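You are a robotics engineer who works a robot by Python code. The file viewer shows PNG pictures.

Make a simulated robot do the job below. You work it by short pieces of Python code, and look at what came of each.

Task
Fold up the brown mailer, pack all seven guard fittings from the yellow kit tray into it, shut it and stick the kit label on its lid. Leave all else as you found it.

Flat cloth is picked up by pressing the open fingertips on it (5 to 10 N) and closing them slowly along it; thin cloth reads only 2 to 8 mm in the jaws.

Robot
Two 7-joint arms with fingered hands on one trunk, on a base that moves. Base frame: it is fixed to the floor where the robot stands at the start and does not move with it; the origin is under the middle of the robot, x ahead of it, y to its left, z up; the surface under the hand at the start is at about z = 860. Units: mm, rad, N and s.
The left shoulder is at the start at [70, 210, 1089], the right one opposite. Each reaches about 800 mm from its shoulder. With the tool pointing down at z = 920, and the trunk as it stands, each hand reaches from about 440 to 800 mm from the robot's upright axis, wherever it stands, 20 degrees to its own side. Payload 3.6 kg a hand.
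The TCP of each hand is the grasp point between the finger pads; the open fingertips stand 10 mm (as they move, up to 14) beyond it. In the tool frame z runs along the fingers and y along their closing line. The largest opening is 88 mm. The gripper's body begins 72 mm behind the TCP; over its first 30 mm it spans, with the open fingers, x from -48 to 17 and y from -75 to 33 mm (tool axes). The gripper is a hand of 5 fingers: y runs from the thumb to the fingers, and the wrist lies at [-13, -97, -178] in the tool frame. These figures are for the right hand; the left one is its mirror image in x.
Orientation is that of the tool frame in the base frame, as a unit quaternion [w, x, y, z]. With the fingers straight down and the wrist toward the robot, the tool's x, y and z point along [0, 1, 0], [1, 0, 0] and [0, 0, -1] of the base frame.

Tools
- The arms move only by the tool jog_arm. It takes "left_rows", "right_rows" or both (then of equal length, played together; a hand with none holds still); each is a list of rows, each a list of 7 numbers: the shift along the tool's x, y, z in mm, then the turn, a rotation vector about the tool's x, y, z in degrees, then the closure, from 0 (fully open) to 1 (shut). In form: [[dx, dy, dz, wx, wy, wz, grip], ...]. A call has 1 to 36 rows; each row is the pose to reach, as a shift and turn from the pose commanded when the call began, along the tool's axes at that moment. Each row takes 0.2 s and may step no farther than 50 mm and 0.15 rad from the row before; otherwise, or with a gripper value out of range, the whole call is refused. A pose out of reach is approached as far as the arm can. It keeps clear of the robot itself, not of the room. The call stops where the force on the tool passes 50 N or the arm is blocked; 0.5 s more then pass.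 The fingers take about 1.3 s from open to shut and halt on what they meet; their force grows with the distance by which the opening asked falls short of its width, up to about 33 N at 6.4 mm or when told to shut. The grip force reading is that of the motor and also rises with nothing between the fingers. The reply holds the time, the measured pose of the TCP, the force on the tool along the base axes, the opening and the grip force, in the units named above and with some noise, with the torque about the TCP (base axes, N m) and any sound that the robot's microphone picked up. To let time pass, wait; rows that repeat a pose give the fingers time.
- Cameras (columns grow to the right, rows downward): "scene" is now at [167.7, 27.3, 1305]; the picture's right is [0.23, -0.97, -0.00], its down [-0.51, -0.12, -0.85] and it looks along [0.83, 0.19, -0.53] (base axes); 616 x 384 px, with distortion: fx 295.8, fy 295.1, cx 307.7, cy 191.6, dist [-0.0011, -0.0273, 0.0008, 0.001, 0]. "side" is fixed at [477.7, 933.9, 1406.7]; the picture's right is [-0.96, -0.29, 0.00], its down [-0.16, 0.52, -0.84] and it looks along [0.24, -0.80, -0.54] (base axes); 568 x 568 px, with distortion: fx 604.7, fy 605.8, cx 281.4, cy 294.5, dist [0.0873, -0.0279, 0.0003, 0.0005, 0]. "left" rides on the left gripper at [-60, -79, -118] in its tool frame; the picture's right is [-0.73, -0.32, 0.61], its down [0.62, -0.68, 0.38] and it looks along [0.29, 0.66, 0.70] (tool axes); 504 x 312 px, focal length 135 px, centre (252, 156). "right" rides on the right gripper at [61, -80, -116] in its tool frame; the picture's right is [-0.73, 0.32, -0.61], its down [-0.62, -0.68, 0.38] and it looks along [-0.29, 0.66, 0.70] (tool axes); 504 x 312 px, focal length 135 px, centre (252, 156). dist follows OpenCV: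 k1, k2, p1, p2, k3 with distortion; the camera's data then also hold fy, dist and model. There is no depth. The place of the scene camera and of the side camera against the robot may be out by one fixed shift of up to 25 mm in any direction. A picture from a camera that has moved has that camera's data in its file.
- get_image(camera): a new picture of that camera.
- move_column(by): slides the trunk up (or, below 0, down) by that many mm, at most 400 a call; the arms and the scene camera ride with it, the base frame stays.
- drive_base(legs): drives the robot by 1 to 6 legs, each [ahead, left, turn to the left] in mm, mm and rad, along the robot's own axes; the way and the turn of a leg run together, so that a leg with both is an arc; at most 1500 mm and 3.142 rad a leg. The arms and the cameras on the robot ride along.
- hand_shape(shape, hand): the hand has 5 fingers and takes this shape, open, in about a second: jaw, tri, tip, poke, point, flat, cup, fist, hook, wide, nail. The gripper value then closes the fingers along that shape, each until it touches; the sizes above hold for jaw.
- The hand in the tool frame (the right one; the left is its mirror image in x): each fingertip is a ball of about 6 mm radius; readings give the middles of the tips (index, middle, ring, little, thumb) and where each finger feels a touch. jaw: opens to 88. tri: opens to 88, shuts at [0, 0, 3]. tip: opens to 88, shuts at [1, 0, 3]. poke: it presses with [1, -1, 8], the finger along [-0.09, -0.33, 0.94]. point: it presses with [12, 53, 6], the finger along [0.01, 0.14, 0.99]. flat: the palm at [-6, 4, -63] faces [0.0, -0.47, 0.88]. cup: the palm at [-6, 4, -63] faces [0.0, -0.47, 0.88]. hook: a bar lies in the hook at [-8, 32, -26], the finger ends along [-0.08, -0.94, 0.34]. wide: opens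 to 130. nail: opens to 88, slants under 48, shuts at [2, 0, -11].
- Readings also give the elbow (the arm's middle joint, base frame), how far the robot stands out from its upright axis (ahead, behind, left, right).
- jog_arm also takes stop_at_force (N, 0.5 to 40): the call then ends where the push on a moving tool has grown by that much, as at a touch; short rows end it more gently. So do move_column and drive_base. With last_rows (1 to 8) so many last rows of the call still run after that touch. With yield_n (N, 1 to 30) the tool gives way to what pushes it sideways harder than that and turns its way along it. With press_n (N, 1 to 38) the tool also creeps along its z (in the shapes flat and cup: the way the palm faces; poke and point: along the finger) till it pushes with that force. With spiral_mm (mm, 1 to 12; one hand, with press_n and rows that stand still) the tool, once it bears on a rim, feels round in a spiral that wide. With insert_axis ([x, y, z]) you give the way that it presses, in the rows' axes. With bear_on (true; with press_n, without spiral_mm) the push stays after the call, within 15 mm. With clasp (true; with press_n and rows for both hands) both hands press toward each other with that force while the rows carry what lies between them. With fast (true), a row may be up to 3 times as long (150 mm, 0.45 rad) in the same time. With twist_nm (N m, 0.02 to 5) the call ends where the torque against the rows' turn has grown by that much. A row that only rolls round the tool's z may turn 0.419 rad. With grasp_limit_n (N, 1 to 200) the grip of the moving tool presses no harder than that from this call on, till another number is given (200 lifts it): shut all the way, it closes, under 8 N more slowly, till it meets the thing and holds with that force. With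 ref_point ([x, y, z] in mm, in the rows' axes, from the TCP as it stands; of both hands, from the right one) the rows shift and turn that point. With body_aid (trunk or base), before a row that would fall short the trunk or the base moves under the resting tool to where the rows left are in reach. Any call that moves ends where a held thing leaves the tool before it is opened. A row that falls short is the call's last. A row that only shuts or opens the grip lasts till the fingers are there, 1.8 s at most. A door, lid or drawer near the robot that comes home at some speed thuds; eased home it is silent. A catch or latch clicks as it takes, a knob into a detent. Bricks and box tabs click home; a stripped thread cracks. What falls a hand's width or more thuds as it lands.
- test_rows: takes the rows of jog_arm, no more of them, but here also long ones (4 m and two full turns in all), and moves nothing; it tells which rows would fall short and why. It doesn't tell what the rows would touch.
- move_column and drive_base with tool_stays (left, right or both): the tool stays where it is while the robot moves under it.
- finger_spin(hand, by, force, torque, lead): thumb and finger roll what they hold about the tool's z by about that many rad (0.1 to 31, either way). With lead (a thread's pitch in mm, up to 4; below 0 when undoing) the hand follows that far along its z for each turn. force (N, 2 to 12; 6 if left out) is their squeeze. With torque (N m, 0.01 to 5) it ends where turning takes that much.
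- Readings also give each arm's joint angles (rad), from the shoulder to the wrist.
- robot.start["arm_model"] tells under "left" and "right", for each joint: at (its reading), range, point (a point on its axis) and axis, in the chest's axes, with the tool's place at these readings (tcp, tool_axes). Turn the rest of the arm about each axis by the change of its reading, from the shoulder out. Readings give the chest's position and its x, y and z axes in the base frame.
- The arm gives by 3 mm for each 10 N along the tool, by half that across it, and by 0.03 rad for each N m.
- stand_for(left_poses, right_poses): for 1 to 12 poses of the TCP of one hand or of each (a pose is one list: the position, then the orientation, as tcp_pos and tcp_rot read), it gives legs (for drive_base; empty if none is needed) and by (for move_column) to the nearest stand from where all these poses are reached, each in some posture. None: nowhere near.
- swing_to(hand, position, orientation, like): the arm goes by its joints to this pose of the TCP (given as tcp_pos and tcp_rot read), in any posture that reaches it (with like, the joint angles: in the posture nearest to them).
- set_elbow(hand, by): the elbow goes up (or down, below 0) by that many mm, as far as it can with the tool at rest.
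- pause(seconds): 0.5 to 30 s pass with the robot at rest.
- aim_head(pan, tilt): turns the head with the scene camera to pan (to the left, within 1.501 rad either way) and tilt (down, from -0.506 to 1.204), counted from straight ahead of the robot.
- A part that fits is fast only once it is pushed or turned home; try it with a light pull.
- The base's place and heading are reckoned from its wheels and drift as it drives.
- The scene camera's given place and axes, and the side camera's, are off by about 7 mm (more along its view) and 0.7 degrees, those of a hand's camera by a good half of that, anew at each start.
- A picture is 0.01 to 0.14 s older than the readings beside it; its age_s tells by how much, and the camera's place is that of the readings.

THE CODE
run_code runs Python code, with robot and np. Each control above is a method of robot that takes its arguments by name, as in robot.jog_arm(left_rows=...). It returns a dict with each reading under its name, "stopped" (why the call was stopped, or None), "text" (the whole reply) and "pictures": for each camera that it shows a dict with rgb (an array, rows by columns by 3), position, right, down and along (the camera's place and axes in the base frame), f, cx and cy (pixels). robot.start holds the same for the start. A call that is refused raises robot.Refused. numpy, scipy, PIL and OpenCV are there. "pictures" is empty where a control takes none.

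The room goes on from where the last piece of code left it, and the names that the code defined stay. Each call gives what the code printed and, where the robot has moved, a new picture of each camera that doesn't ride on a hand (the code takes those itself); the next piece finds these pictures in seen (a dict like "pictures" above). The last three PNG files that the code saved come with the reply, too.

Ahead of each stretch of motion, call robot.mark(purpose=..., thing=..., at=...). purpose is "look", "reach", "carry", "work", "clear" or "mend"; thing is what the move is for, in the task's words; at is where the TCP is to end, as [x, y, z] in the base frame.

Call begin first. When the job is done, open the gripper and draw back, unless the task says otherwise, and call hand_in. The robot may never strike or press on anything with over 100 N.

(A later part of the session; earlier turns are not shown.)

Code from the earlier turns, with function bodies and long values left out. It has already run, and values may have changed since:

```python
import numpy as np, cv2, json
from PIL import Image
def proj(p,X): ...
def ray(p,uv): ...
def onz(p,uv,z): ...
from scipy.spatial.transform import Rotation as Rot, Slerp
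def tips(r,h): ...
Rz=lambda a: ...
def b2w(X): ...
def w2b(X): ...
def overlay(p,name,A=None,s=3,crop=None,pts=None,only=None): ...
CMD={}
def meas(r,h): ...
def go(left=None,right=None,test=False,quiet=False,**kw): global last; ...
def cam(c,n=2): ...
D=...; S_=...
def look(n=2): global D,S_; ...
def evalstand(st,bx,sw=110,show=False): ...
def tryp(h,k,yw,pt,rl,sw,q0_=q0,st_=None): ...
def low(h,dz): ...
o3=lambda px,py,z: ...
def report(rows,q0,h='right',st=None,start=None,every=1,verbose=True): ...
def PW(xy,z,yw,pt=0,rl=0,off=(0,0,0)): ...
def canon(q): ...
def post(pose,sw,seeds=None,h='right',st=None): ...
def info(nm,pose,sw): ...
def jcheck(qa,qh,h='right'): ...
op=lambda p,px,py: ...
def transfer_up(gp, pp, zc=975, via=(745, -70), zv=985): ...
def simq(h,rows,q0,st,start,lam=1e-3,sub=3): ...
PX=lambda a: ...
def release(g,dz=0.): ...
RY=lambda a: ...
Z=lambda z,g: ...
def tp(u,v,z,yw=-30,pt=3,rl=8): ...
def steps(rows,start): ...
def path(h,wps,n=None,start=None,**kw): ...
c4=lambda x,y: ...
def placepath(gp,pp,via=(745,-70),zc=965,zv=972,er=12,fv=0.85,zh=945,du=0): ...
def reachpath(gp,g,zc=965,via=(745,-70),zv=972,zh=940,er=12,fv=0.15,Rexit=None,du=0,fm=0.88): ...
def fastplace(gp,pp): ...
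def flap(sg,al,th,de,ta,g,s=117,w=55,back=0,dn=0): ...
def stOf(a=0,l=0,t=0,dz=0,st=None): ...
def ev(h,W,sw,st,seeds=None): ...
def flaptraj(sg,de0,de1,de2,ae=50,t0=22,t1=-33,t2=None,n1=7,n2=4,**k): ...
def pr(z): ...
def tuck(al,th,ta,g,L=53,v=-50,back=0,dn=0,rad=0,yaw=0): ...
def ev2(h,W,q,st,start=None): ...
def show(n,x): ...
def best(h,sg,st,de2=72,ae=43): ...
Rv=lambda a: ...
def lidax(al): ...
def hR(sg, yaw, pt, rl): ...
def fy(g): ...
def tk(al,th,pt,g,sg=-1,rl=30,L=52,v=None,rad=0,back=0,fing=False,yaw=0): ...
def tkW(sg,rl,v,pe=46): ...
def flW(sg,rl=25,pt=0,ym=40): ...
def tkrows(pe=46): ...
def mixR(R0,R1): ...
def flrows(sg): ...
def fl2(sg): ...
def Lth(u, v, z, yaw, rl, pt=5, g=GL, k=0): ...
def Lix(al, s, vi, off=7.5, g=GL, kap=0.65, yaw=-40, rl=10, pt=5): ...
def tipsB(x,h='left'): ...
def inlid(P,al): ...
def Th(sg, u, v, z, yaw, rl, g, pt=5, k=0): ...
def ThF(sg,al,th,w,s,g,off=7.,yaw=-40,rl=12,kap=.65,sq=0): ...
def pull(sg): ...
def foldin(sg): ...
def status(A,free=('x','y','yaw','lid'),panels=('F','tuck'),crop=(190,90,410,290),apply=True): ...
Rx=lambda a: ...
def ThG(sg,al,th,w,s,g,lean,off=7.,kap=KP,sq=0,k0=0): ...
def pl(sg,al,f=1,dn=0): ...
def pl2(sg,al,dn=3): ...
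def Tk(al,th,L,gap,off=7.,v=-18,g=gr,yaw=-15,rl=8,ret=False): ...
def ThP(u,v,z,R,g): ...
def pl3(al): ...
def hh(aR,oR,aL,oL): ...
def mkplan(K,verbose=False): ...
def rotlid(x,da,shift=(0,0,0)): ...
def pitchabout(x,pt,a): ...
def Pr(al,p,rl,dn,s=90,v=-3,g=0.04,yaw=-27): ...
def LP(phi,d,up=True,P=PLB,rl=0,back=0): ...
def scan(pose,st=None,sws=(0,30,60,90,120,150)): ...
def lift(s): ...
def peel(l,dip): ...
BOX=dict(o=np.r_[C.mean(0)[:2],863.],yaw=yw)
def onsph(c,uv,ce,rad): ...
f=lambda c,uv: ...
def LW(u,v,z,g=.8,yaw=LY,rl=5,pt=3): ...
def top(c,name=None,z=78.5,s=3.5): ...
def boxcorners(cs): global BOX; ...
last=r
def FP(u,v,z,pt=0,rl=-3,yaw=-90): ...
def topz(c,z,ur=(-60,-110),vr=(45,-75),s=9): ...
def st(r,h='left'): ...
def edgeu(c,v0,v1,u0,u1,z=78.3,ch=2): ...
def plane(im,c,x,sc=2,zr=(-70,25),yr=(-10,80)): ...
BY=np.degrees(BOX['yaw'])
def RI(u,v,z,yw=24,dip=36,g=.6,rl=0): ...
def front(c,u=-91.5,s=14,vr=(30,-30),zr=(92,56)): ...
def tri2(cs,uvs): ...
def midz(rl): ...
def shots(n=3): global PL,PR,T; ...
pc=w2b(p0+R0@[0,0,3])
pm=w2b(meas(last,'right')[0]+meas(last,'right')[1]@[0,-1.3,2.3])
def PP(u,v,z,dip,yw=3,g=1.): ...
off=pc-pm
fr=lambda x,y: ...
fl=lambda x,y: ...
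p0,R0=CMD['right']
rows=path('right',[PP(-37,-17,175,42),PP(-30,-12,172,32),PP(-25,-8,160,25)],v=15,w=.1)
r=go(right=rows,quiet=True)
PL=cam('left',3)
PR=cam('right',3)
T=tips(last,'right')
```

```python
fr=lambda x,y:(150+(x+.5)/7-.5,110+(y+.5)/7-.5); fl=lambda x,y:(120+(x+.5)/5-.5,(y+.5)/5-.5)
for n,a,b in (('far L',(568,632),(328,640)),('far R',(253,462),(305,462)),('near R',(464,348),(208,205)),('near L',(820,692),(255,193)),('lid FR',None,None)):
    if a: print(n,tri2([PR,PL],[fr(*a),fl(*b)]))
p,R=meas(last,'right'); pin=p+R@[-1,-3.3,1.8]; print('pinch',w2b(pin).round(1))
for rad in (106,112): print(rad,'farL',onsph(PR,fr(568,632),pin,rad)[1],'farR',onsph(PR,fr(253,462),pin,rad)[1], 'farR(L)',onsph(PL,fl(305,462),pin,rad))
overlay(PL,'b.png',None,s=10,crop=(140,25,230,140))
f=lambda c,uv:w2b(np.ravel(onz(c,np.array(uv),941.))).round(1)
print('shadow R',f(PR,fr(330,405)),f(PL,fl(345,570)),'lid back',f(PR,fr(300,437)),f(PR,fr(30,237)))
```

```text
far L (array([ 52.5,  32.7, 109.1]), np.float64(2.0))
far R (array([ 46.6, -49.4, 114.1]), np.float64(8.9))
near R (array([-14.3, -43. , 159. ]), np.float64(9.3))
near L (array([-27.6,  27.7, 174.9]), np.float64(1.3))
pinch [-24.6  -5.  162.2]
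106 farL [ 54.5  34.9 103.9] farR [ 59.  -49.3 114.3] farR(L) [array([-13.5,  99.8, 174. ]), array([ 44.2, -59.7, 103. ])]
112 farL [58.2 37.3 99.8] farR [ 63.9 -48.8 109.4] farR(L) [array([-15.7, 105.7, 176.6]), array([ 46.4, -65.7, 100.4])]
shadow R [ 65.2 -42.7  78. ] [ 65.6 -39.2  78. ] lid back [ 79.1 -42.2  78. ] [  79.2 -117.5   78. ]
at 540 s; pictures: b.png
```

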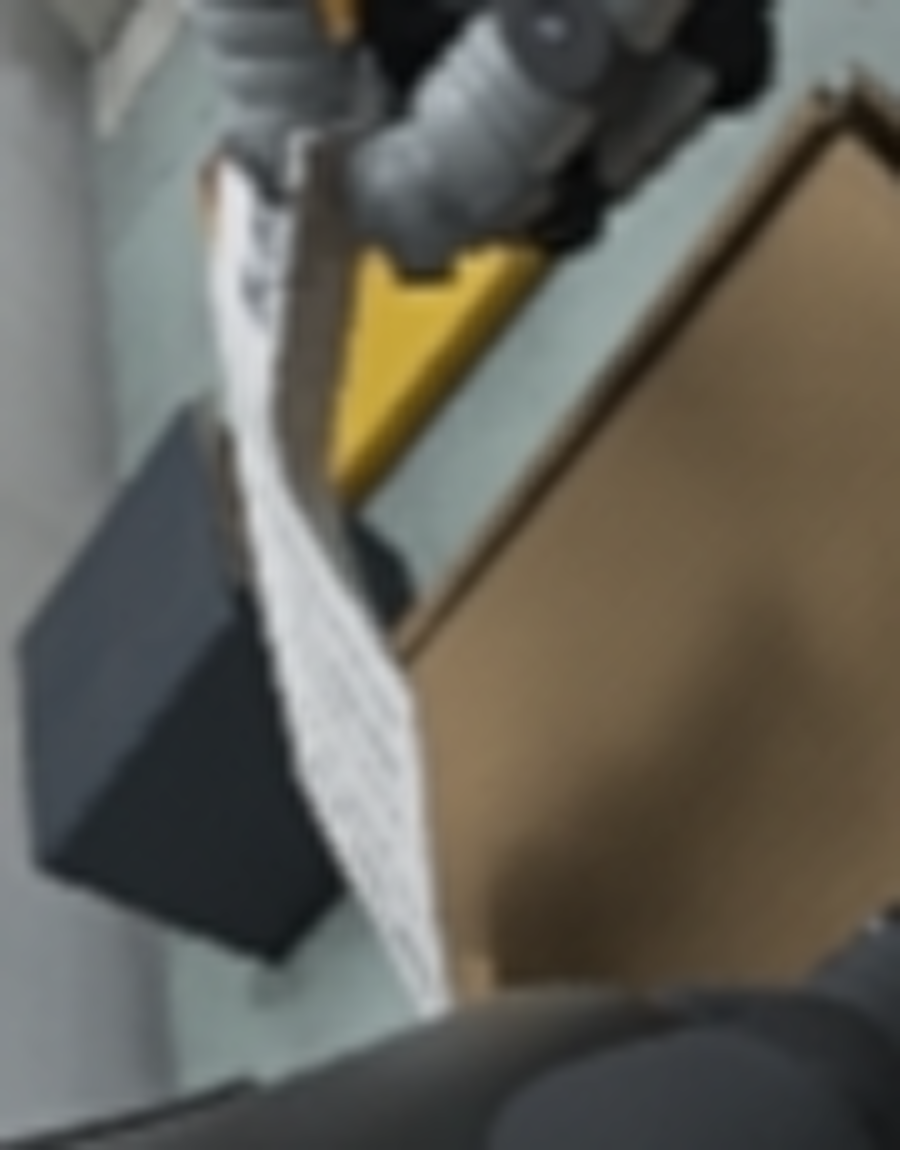

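```python
def epi(c,uv,ts): 
    d=ray(c,np.array(uv,float))[0]; d/=np.linalg.norm(d); return [c['position']+d*t for t in ts]
E=epi(PR,fr(253,462),np.arange(170,270,10)); print([w2b(e).round().tolist() for e in E])
E2=epi(PR,fr(464,348),np.arange(110,180,10)); print([w2b(e).round().tolist() for e in E2])
E3=epi(PR,fr(568,632),np.arange(190,280,10)); print([w2b(e).round().tolist() for e in E3])
overlay(PL,'b.png',None,s=9,crop=(130,20,230,145),pts=E+E2+E3)
F=epi(PL,fl(305,462),np.arange(220,330,10)); print([w2b(e).round().tolist() for e in F])
overlay(PR,'a.png',None,s=11,crop=(175,150,275,220),pts=F)
overlay(D,'c.png',None,s=12,crop=(250,230,340,290))
print(w2b(PR['position']).round(),w2b(PL['position']).round())
```

```text
[[20.0, -53.0, 154.0], [27.0, -52.0, 147.0], [34.0, -52.0, 140.0], [41.0, -51.0, 132.0], [48.0, -50.0, 125.0], [55.0, -50.0, 118.0], [62.0, -49.0, 111.0], [69.0, -48.0, 104.0], [76.0, -48.0, 97.0], [83.0, -47.0, 90.0]]
[[-41.0, -48.0, 183.0], [-35.0, -47.0, 174.0], [-30.0, -45.0, 166.0], [-25.0, -44.0, 158.0], [-19.0, -42.0, 149.0], [-14.0, -41.0, 141.0], [-8.0, -40.0, 133.0]]
[[17.0, 11.0, 145.0], [24.0, 15.0, 138.0], [30.0, 19.0, 131.0], [36.0, 23.0, 124.0], [42.0, 27.0, 117.0], [48.0, 31.0, 111.0], [55.0, 35.0, 104.0], [61.0, 39.0, 97.0], [67.0, 43.0, 90.0]]
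[[18.0, 12.0, 135.0], [21.0, 3.0, 131.0], [25.0, -5.0, 127.0], [28.0, -14.0, 123.0], [31.0, -23.0, 119.0], [34.0, -31.0, 116.0], [37.0, -40.0, 112.0], [40.0, -49.0, 108.0], [43.0, -57.0, 104.0], [47.0, -66.0, 100.0], [50.0, -75.0, 96.0]]
[-100.  -64.  274.] [-51. 203. 220.]
at 540 s; pictures: b.png, a.png, c.png
```

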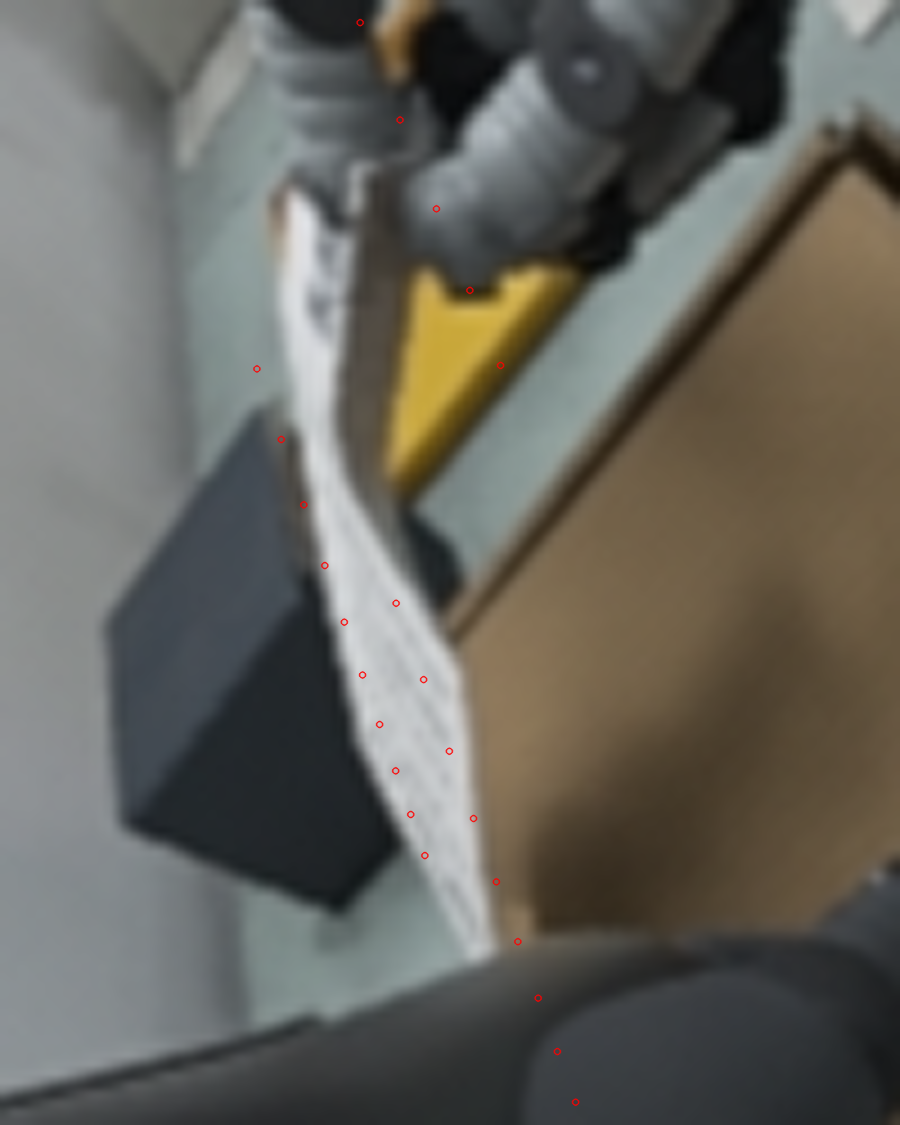

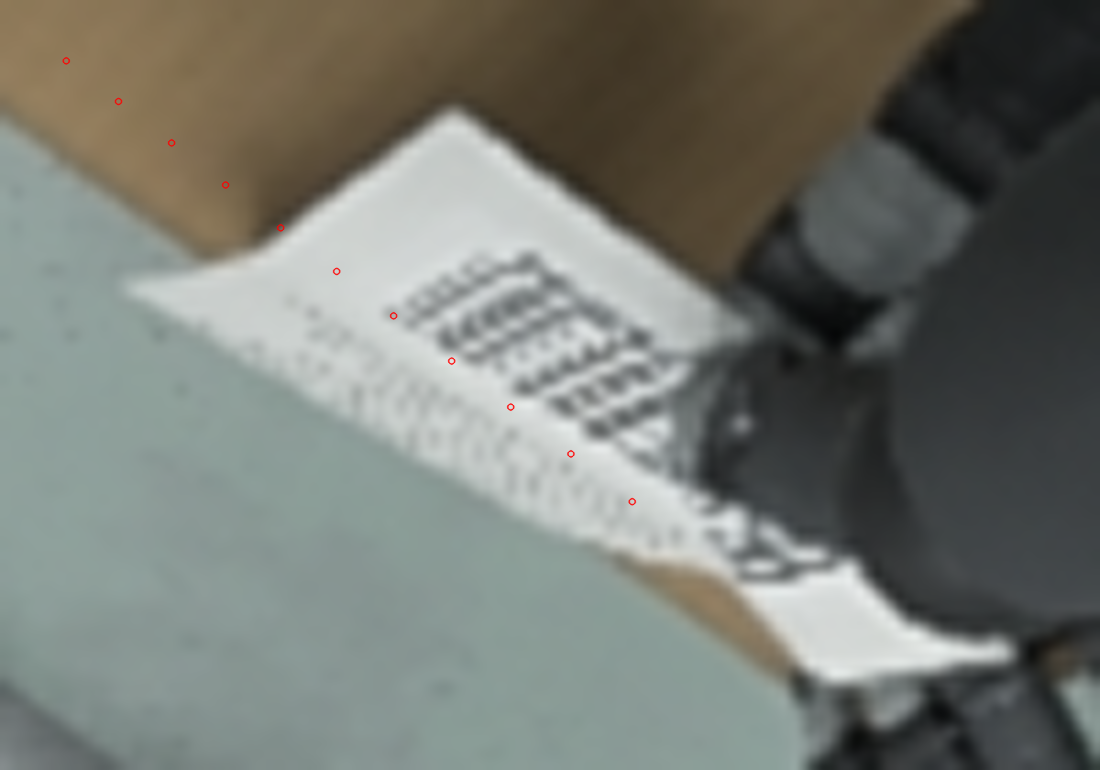

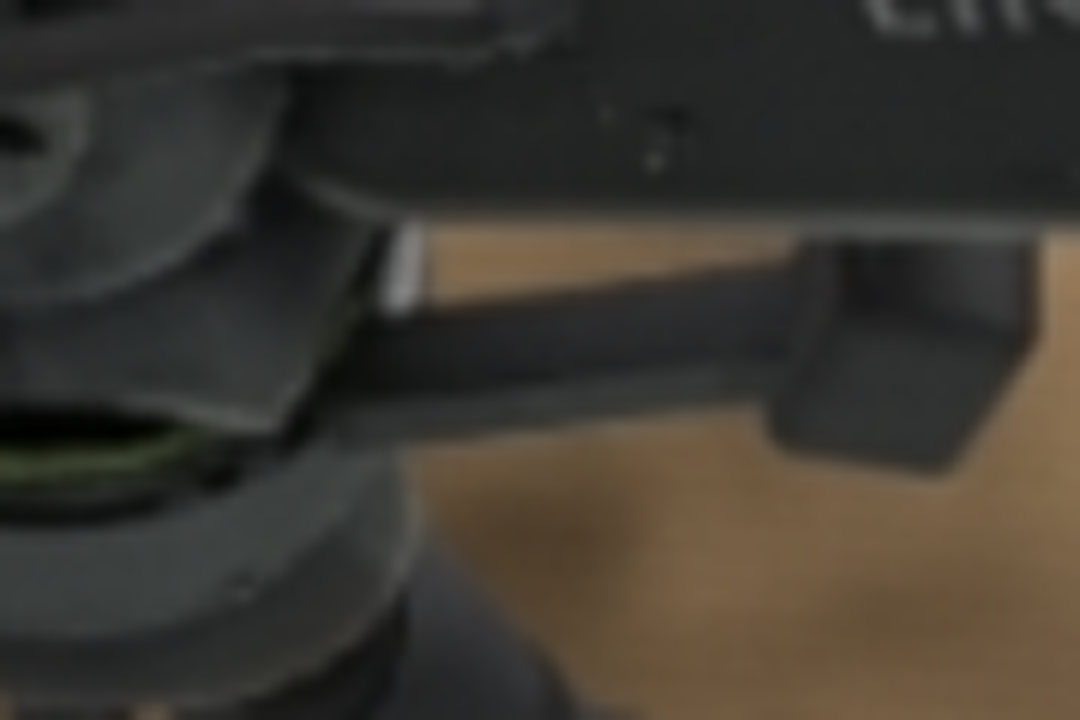

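```python
W=[PP(-25.5,-7,146,25,yw=2),PP(-27,-7,131,25.5,yw=2),PP(-34.5,-7,119,27,yw=2),PP(-40,-7,109,28.5,yw=2),PP(-43.5,-7,100.5,30,yw=2)]
rows=path('right',W,n=10); report(rows,last['right_joint angles'],verbose=False)
robot.mark(purpose="mend", thing="kit label", at=[float(v) for v in rows[-1][0]])
r=go(right=rows,quiet=True); st(r,'right'); st(r,'left'); print(r['right_fingertips'],r['right_width'],r['right_grasp_force'])
look(3); PL=cam('left',3); PR=cam('right',3); T=tips(last,'right')
top(PR,'a.png')
overlay(PL,'b.png',None,s=6,crop=(160,20,340,180),pts=list(T))
overlay(D,'c.png',None,s=8,crop=(250,220,400,320))
```

```text
=> emax 0.0 card 173 lid 7 wall -0 disp 234 dqmax 0.02 margin 0.08 d 422-442 sw_end 111 [ 1.49 -0.1  -2.16  1.68  1.03 -1.23 -0.91]
F_B [-0.7 -0.7 -0.5] touch [[1.9, -2.8, 1.4], [-7.8, -2.5, 2.2], None, None, [-0.5, -4.1, 2.6]] heard None stop None
[[-43.3, -7.5, 100.5], [-44.7, 2.0, 99.0], [-45.0, 16.9, 103.4], [-55.2, 29.9, 106.1], [-40.1, -5.1, 106.3]]
F_B [-0.1  1.1  4.6] touch [None, [9.2, 89.8, -12.5], None, None, None] heard None stop None
[[1.1, 73.1, 85.9], [18.4, 62.0, 83.2], [35.9, 68.1, 87.3], [55.4, 84.6, 102.2], [-25.4, 97.5, 114.4]]
[[1.9, 0.0, 2.0], [-7.6, 1.8, 1.9], [-22.5, -2.1, -0.1], [-35.9, 0.4, -9.9], [-0.4, -6.7, 2.0]] 0.2 12.5
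at 543 s; pictures: scene, side, a.png, b.png, c.png
```

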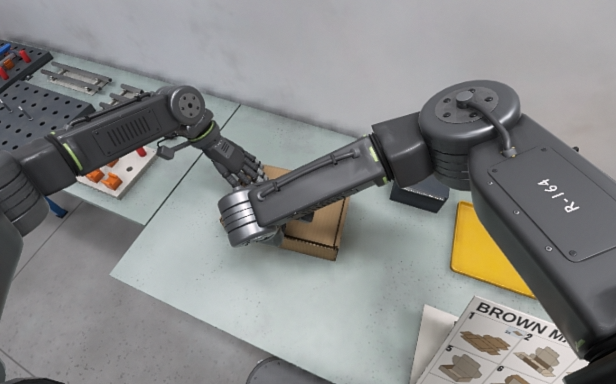

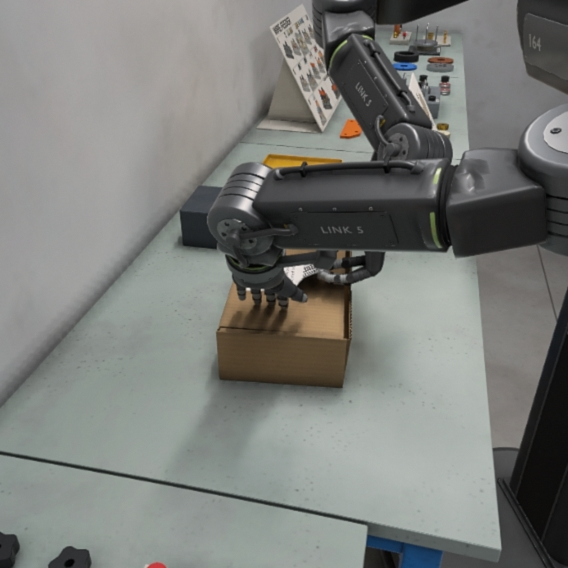

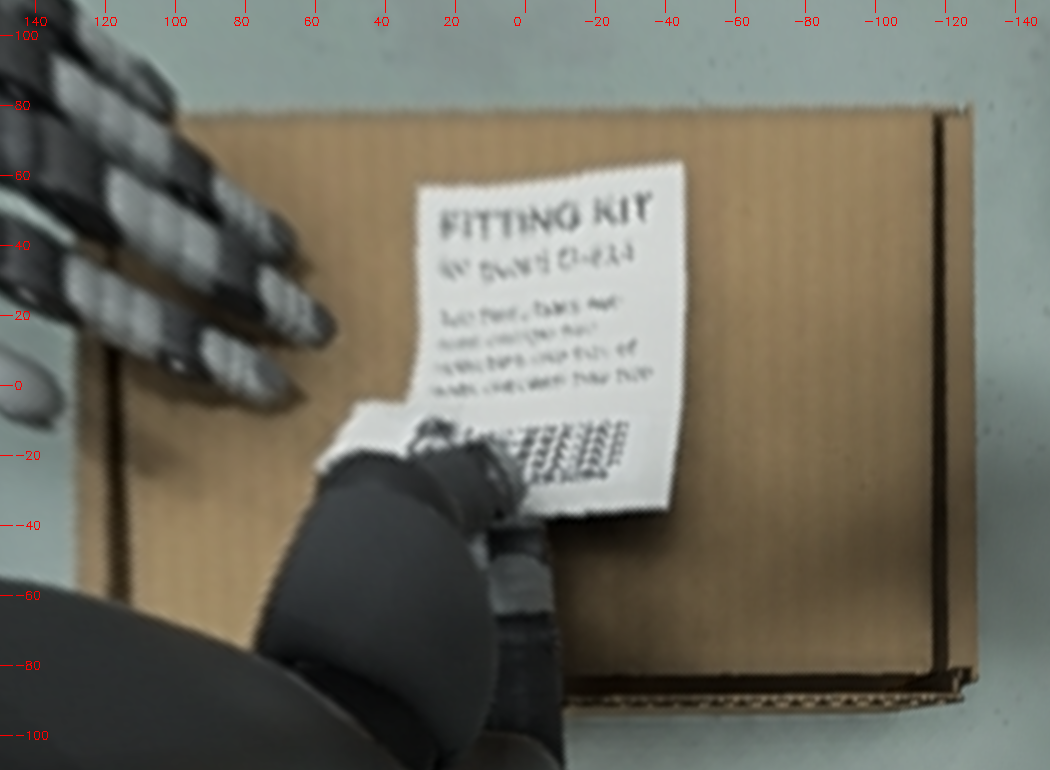

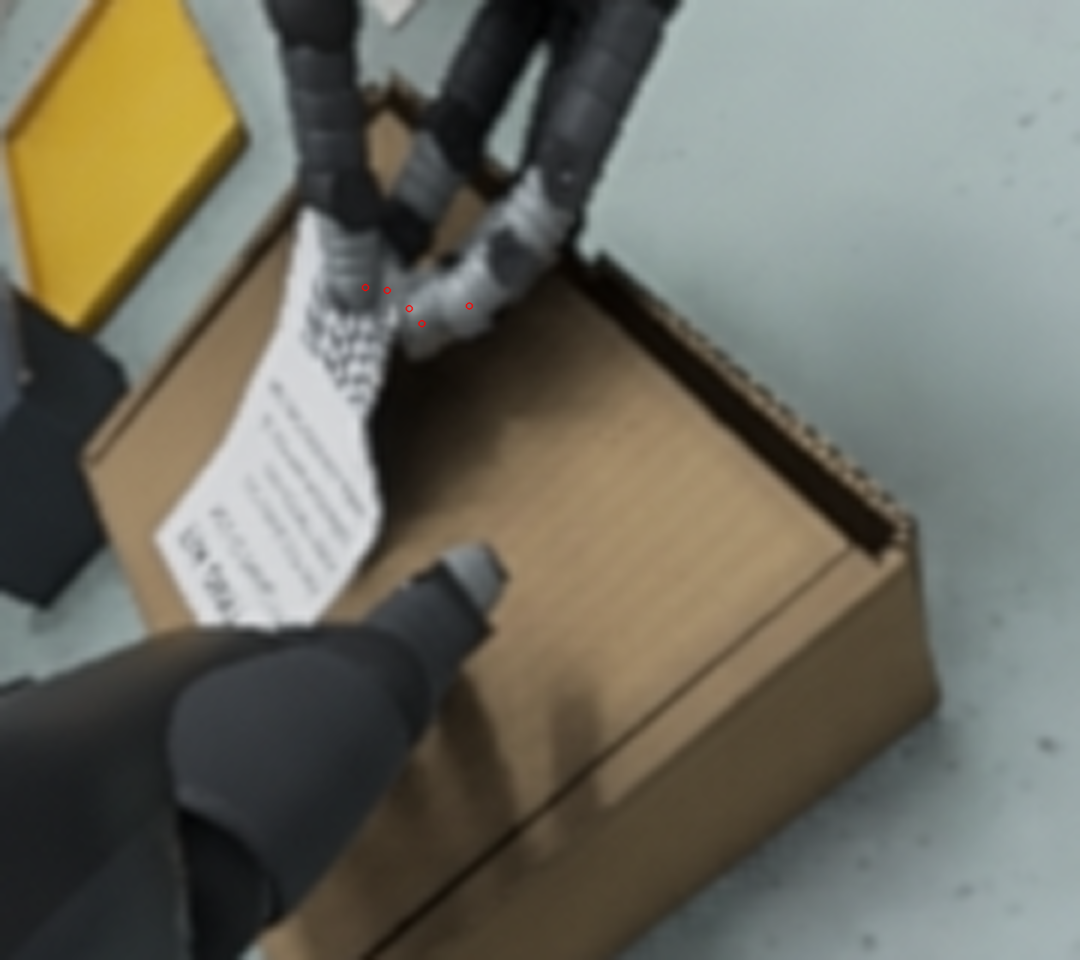

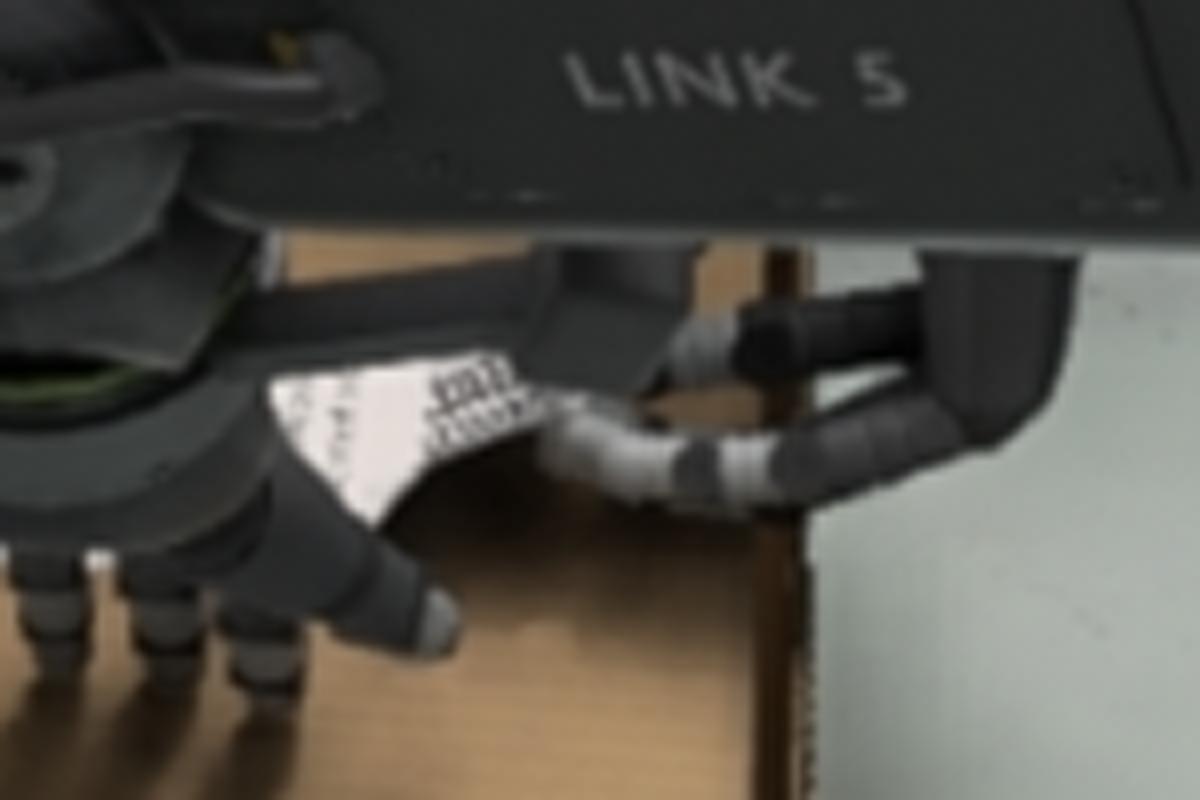

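```python
rows=[RI(-45.5,-11,97.5,yw=2,dip=30,g=.9),RI(-46.5,-11,96,yw=2,dip=30.5,g=.78),RI(-47.5,-11,94.5,yw=2,dip=31,g=.66),RI(-48.5,-11,93.5,yw=2,dip=31.5,g=.6),RI(-48.5,-11,93.5,yw=2,dip=31.5,g=.6)]
print([w2b(x[0]).round(1).tolist() for x in [CMD['right']]+rows])
robot.mark(purpose="clear", thing="kit label", at=[float(v) for v in rows[-1][0]])
r=go(right=rows,quiet=True); st(r,'right'); st(r,'left'); print(r['right_fingertips'],r['right_width'],r['right_grasp_force'])
look(3); PL=cam('left',3); PR=cam('right',3); T=tips(last,'right')
top(PR,'a.png')
overlay(PL,'b.png',None,s=6,crop=(160,20,340,180),pts=list(T))
overlay(D,'c.png',None,s=8,crop=(250,220,400,320))
```

```text
[[-46.1, -7.1, 102.0], [-43.0, -5.9, 108.5], [-41.3, -5.8, 111.5], [-39.4, -5.7, 114.5], [-38.9, -5.7, 115.6], [-38.9, -5.7, 115.6]]
F_B [-0.1 -0.5 -0.8] touch [[8.6, 25.3, 0.0], None, None, None, None] heard None stop None
[[-52.0, -10.4, 91.1], [-47.8, 5.0, 95.4], [-52.4, 18.8, 96.9], [-60.9, 31.1, 99.8], [-24.2, -3.2, 136.6]]
F_B [0.5 0.9 5. ] touch [None, [8.7, 89.8, -11.9], None, None, None] heard None stop None
[[-1.0, 72.0, 85.0], [18.8, 61.7, 82.0], [36.3, 68.1, 87.5], [55.7, 84.7, 102.4], [-25.2, 97.3, 114.6]]
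[[6.6, 29.1, 1.5], [-8.7, 23.1, 3.3], [-22.6, 23.9, -1.0], [-35.2, 25.7, -9.4], [0.2, -24.3, 1.9]] 38.5 0.1
at 545 s; pictures: scene, side, a.png, b.png, c.png
```

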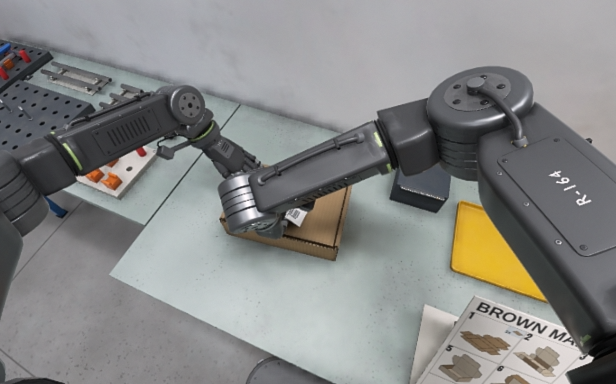

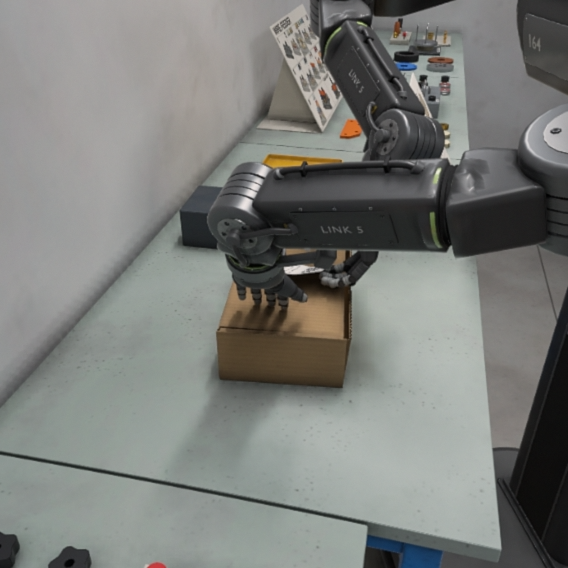

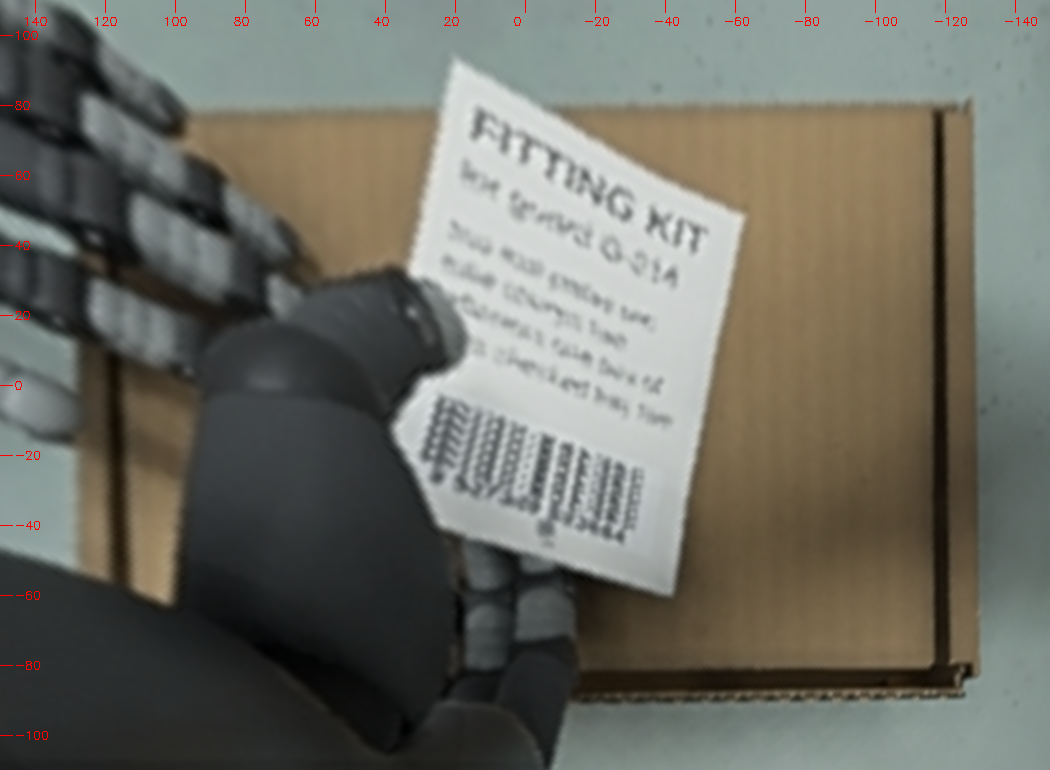

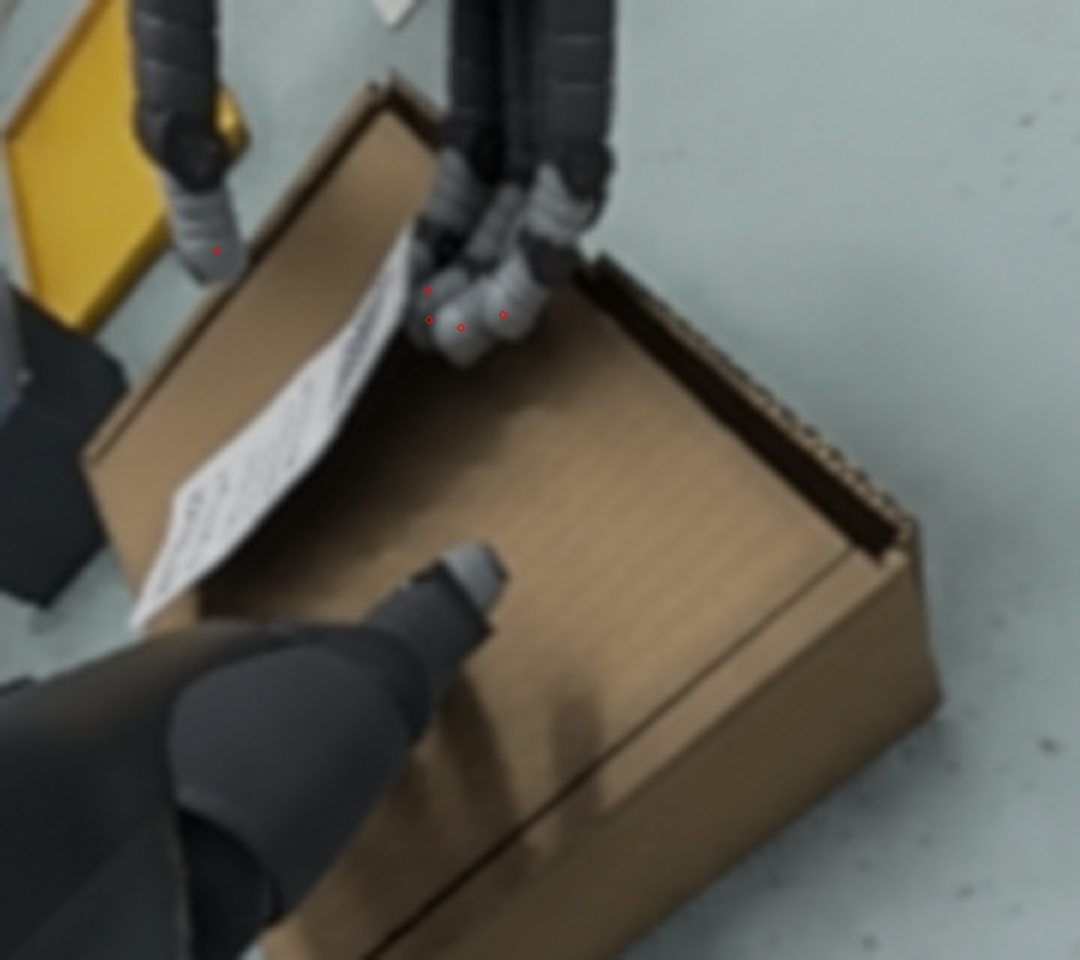

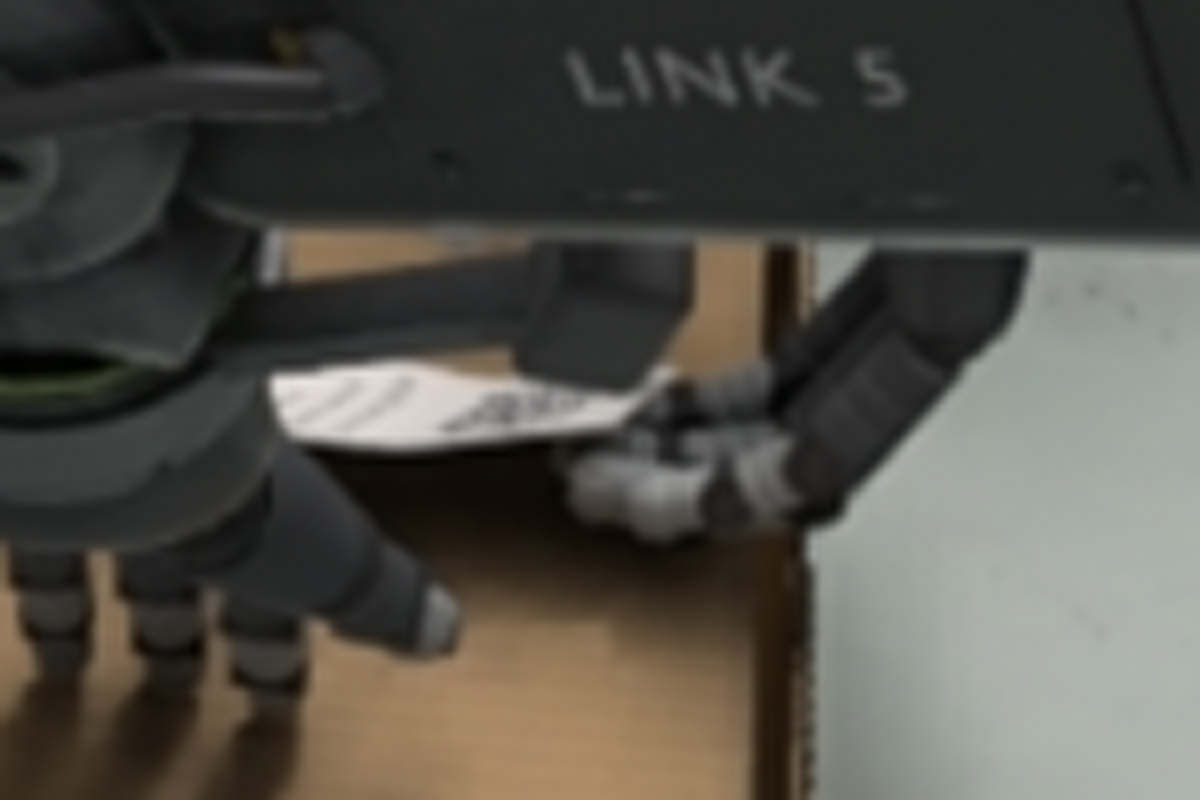

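```python
fl=lambda x,y:(160+(x+.5)/6-.5,20+(y+.5)/6-.5); ft=lambda u,v:proj(PR,b2w([[u,v,78.5]]))[0]
for n,a,b in (('far L',(93,20.5),(133,628)),('far R',(48.5,-63),(176,492)),('near R',(-60.5,-42.5),(413,225))):
    print(n,tri2([PR,PL],[ft(*a),fl(*b)]))
overlay(PR,'a.png',None,s=9,crop=(160,130,290,240),pts=list(T))
overlay(PL,'b.png',None,s=14,crop=(195,40,275,100),pts=list(T))
print(last['text'])
```

```text
far L (array([ 63.7,   8.1, 103.2]), np.float64(0.4))
far R (array([ 50.3, -63.1,  78.6]), np.float64(1.4))
near R (array([-61.2, -43.4,  85.8]), np.float64(1.1))
time_s: 544.2
left_tcp_pos: [648.9, 375.3, 951.4]
left_tcp_rot: [-0.123, 0.987, 0.099, -0.013]
left_contact_force: [0.3, 1.0, 5.0]
left_torque: [-0.35, -0.13, 0.02]
left_width: 0.1
left_grasp_force: 0.1
left_shape: flat
left_fingertips: [[-10.5, 78.7, -16.4], [9.2, 89.5, -16.1], [26.7, 82.0, -19.9], [46.2, 62.4, -30.3], [-34.6, 46.8, -38.8]]
left_touch: [-, [8.7, 89.8, -11.9], -, -, -]
left_joint angles: [1.08, 0.661, -1.375, 1.278, 1.625, -1.229, -1.311]
left_elbow: [366.9, 445.8, 1220.1]
right_tcp_pos: [632.4, 213.3, 979.8]
right_tcp_rot: [-0.385, 0.682, -0.543, 0.305]
right_contact_force: [0.0, -0.5, -0.8]
right_torque: [0.01, 0.04, -0.02]
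right_width: 38.5
right_grasp_force: 0.1
right_shape: jaw
right_fingertips: [[6.6, 29.1, 1.5], [-8.7, 23.1, 3.3], [-22.6, 23.9, -1.0], [-35.2, 25.7, -9.4], [0.2, -24.3, 1.9]]
right_touch: [[8.6, 25.3, 0.0], -, -, -, -]
right_joint angles: [1.421, -0.019, -2.018, 1.686, 0.995, -1.332, -1.021]
right_elbow: [669.0, -27.3, 1278.8]
right joints allow a turn about the tool's z of: [3.316, -0.698]
trunk travel left (down, up): [-875.0, 65.0]
robot x, y, heading: [255.3, -22.5, 0.442]
stands out: [603.0, 267.0, 449.0, 271.0]
chest position: [258.0, -21.1, 1338.4]
chest axes: [[0.9035, 0.4287, -0.0027], [-0.4287, 0.9035, -0.0012], [0.0019, 0.0023, 1.0]]
head pan, tilt: [0.002, 0.979]
at 545 s; pictures: a.png, b.png
```

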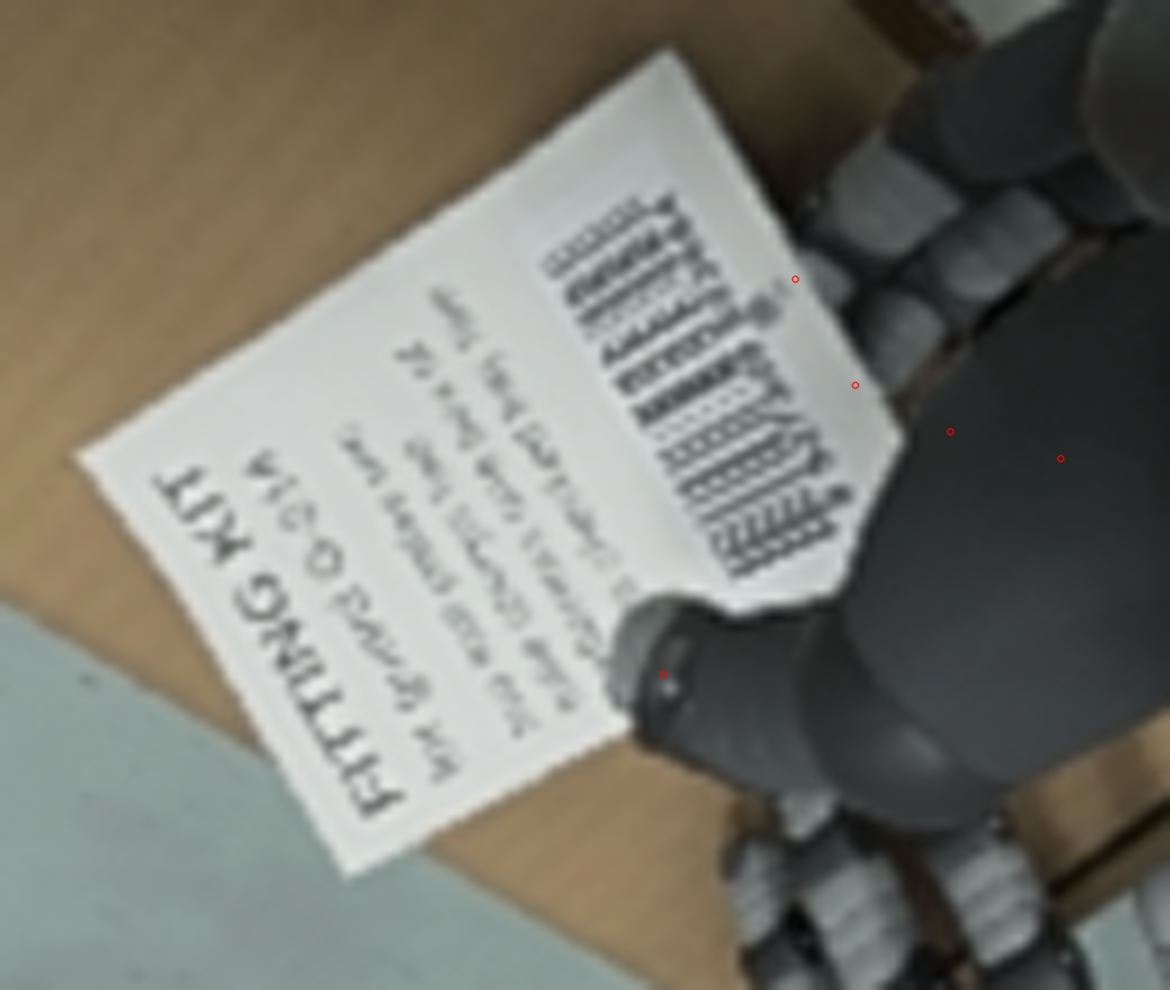

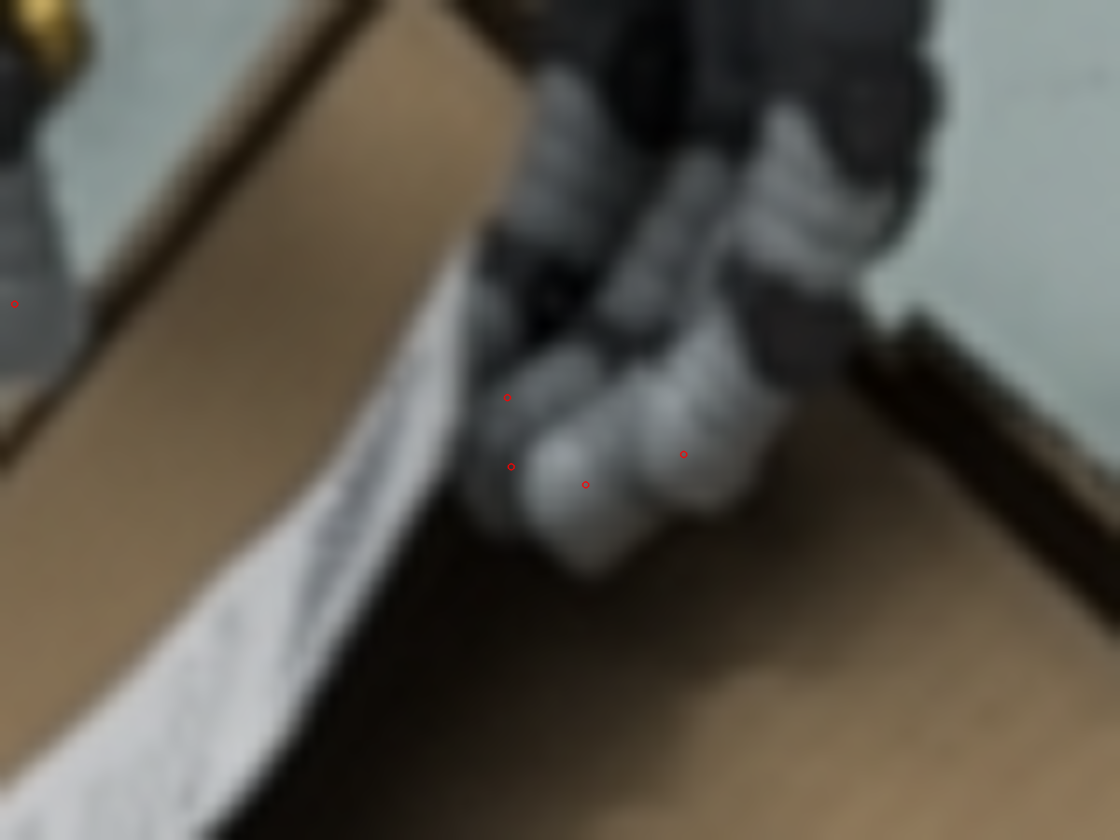

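```python
I=b2w([-52,-10.4,91.1]); Fc=b2w([50.3,-63.1,80.5]); ax=(Fc-I)/np.linalg.norm(Fc-I); p0,R0=CMD['right']
def sq(s,roll=-12,yw=8.5,sh=(3,3,1)):
    A=Rot.from_rotvec(ax*np.radians(roll*s)).as_matrix(); Y=Rz(np.radians(yw*s))
    return (Fc+Y@A@(p0-Fc)+Rz(BOX['yaw'])@np.array(sh)*s,Y@A@R0,.6)
x=sq(1); TR=np.array(last['right_fingertips'])
tf=lambda X:w2b(x[0]+x[1]@R0.T@(b2w(X)-p0)).round(1)
print('corners',tf([63.7,8.1,103.2]),tf([50.3,-63.1,78.6]),tf([-61.2,-43.4,85.8])); print('tips',[w2b(x[0]+x[1]@t).round(1).tolist() for t in TR])
rR=[sq(s) for s in (.06,.2,.38,.58,.76,.9,.98,1)]
report(rR,last['right_joint angles'],verbose=False)
oR=simq('right',rR,last['right_joint angles'],last,CMD['right'])
TPf=np.array([[-10,78,-17.6],[9,89.3,-16.4],[26.7,82,-19.9],[46.2,62.4,-30.3],[-34.6,46.8,-38.8]])
for yaw,pt,rl in ((-90,0,0),(-100,0,0),(-110,0,0),(-100,6,1),(-90,6,1)):
    rL=path('left',[FP(26,52,104,pt=-12,rl=0),FP(34,15,112,pt=(pt-14)/2,rl=rl,yaw=(yaw-90)/2),FP(36,-45,98,pt=pt,rl=rl,yaw=yaw)],n=8)
    ex=[FP(36,-50,80,pt=pt,rl=rl,yaw=yaw),FP(36,-25,80,pt=pt,rl=rl,yaw=yaw),FP(36,0,80,pt=pt,rl=rl,yaw=yaw)]
    print(yaw,pt,rl,[w2b(ex[0][0]+ex[0][1]@t).round(1).tolist() for t in TPf]); report(rL+ex,last['left_joint angles'],h='left',verbose=False)
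    oL=simq('left',rL+ex,last['left_joint angles'],last,CMD['left']); print(hh(rR+[rR[-1]]*3,oR+[oR[-1]]*3,rL+ex,oL))
```

```text
corners [55.6 15.4 89.4] [ 53.2 -60.5  79.6] [-59.3 -57.5  93.8]
tips [[-55.9, -25.7, 91.5], [-54.2, -9.2, 92.4], [-61.0, 3.7, 91.9], [-71.3, 14.8, 93.2], [-26.7, -5.2, 131.8]]
=> emax 0.0 card 162 lid 10 wall 12 disp 234 dqmax 0.05 margin 0.10 d 443-454 sw_end 110 [ 1.51 -0.09 -2.1   1.62  1.23 -1.29 -1.29]
-90 0 0 [[17.0, -42.2, 83.7], [36.0, -53.5, 82.5], [53.7, -46.2, 86.0], [73.2, -26.6, 96.4], [-7.6, -11.0, 104.9]]
=> emax 0.0 card 342 lid -10 wall -3 disp 189 dqmax 0.06 margin 0.18 d 516-544 sw_end 85 [ 1.08  0.52 -1.46  1.07  1.94 -1.12 -1.51]
[(94, 24, 21), (90, 24, 23), (78, 24, 23), (64, 24, 23), (55, 24, 23), (49, 24, 21), (44, 24, 21), (42, 24, 21), (41, 24, 18), (53, 24, 21), (66, 24, 21)]
-100 0 0 [[18.6, -39.0, 83.7], [35.4, -53.4, 82.5], [54.1, -49.3, 86.0], [76.7, -33.4, 96.4], [-0.2, -4.0, 104.9]]
=> emax 0.0 card 346 lid -11 wall -3 disp 188 dqmax 0.06 margin 0.14 d 516-571 sw_end 85 [ 1.12  0.38 -1.49  0.82  2.   -1.27 -1.75]
[(94, 24, 21), (89, 24, 23), (78, 24, 23), (66, 24, 23), (59, 24, 23), (56, 24, 21), (53, 24, 21), (52, 24, 21), (52, 24, 18), (61, 24, 21), (73, 24, 21)]
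-110 0 0 [[20.8, -36.2, 83.7], [34.8, -53.3, 82.5], [53.9, -52.5, 86.0], [79.0, -40.7, 96.4], [8.4, 1.6, 104.9]]
=> emax 0.0 card 348 lid -10 wall -7 disp 186 dqmax 0.34 margin 0.03 d 517-597 sw_end 112 [ 1.25  0.15 -1.97  0.42  2.48 -1.38 -2.11]
[(93, 24, 21), (87, 24, 23), (79, 24, 23), (72, 24, 23), (65, 24, 23), (61, 24, 23), (57, 13, 8), (47, 13, 8), (33, 13, 8), (43, 13, 7), (46, 13, 5)]
-100 6 1 [[18.8, -38.7, 83.2], [35.5, -53.2, 82.9], [54.3, -48.8, 85.3], [77.2, -32.0, 93.2], [0.7, -1.7, 101.4]]
=> emax 0.0 card 345 lid -9 wall -5 disp 187 dqmax 0.09 margin 0.04 d 516-588 sw_end 83 [ 1.09  0.3  -1.44  0.61  2.08 -1.37 -1.89]
[(93, 24, 21), (88, 24, 23), (78, 24, 23), (69, 24, 23), (61, 24, 23), (58, 24, 23), (55, 24, 21), (54, 24, 21), (56, 13, 8), (65, 24, 21), (74, 13, 8)]
-90 6 1 [[17.1, -41.8, 83.2], [36.0, -53.2, 82.9], [53.8, -45.6, 85.3], [73.5, -25.1, 93.2], [-7.2, -8.5, 101.4]]
=> emax 0.0 card 341 lid -9 wall -4 disp 188 dqmax 0.07 margin 0.18 d 516-559 sw_end 83 [ 1.03  0.49 -1.41  0.94  2.04 -1.17 -1.65]
[(94, 24, 21), (89, 24, 23), (77, 24, 23), (65, 24, 23), (56, 24, 23), (51, 24, 21), (46, 24, 21), (45, 24, 21), (44, 24, 18), (57, 24, 21), (70, 24, 21)]
at 545 s; pictures: none, as the robot has not moved
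```

```python
def FQ(u,v,z): return FP(u,v,z,pt=5,rl=3)
rL=path('left',[FP(24,58,100,pt=-12,rl=0),FP(32,15,108,pt=-4,rl=2),FQ(34,-40,94)],n=8)
report(rL,last['left_joint angles'],h='left',verbose=False)
robot.mark(purpose="work", thing="kit label", at=[float(v) for v in FQ(34,-40,78)[0]])
r=go(right=rR,left=rL,quiet=True); st(r,'right'); st(r,'left'); print(r['right_fingertips'],r['right_width'],r['right_grasp_force'])
look(3); PL=cam('left',3); PR=cam('right',3); T=tips(last,'right')
top(PR,'a.png')
overlay(PL,'b.png',None,s=6,crop=(160,20,340,180),pts=list(T))
overlay(D,'c.png',None,s=8,crop=(250,220,400,320))
```

```text
=> emax 0.0 card 350 lid -9 wall 8 disp 199 dqmax 0.06 margin 0.18 d 519-546 sw_end 81 [ 1.05  0.46 -1.41  1.06  1.97 -1.15 -1.48]
F_B [-0.4  1.1  0.1] touch [[8.4, 20.7, 1.9], None, None, None, None] heard None stop None
[[-49.3, -20.4, 94.8], [-52.4, -6.2, 93.3], [-59.1, 6.7, 92.8], [-71.1, 18.5, 94.7], [-25.1, -2.6, 132.9]]
F_B [-0.3 -0.5 -0.8] touch None heard None stop None
[[15.0, -31.5, 94.6], [34.7, -42.2, 94.0], [52.4, -34.5, 96.4], [72.3, -14.2, 104.3], [-8.0, 1.9, 116.0]]
[[5.8, 23.8, 4.0], [-8.7, 23.1, 3.3], [-22.6, 23.9, -1.0], [-36.1, 26.1, -11.1], [0.2, -24.3, 1.9]] 35.7 0.1
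at 547 s; pictures: scene, side, a.png, b.png, c.png
```

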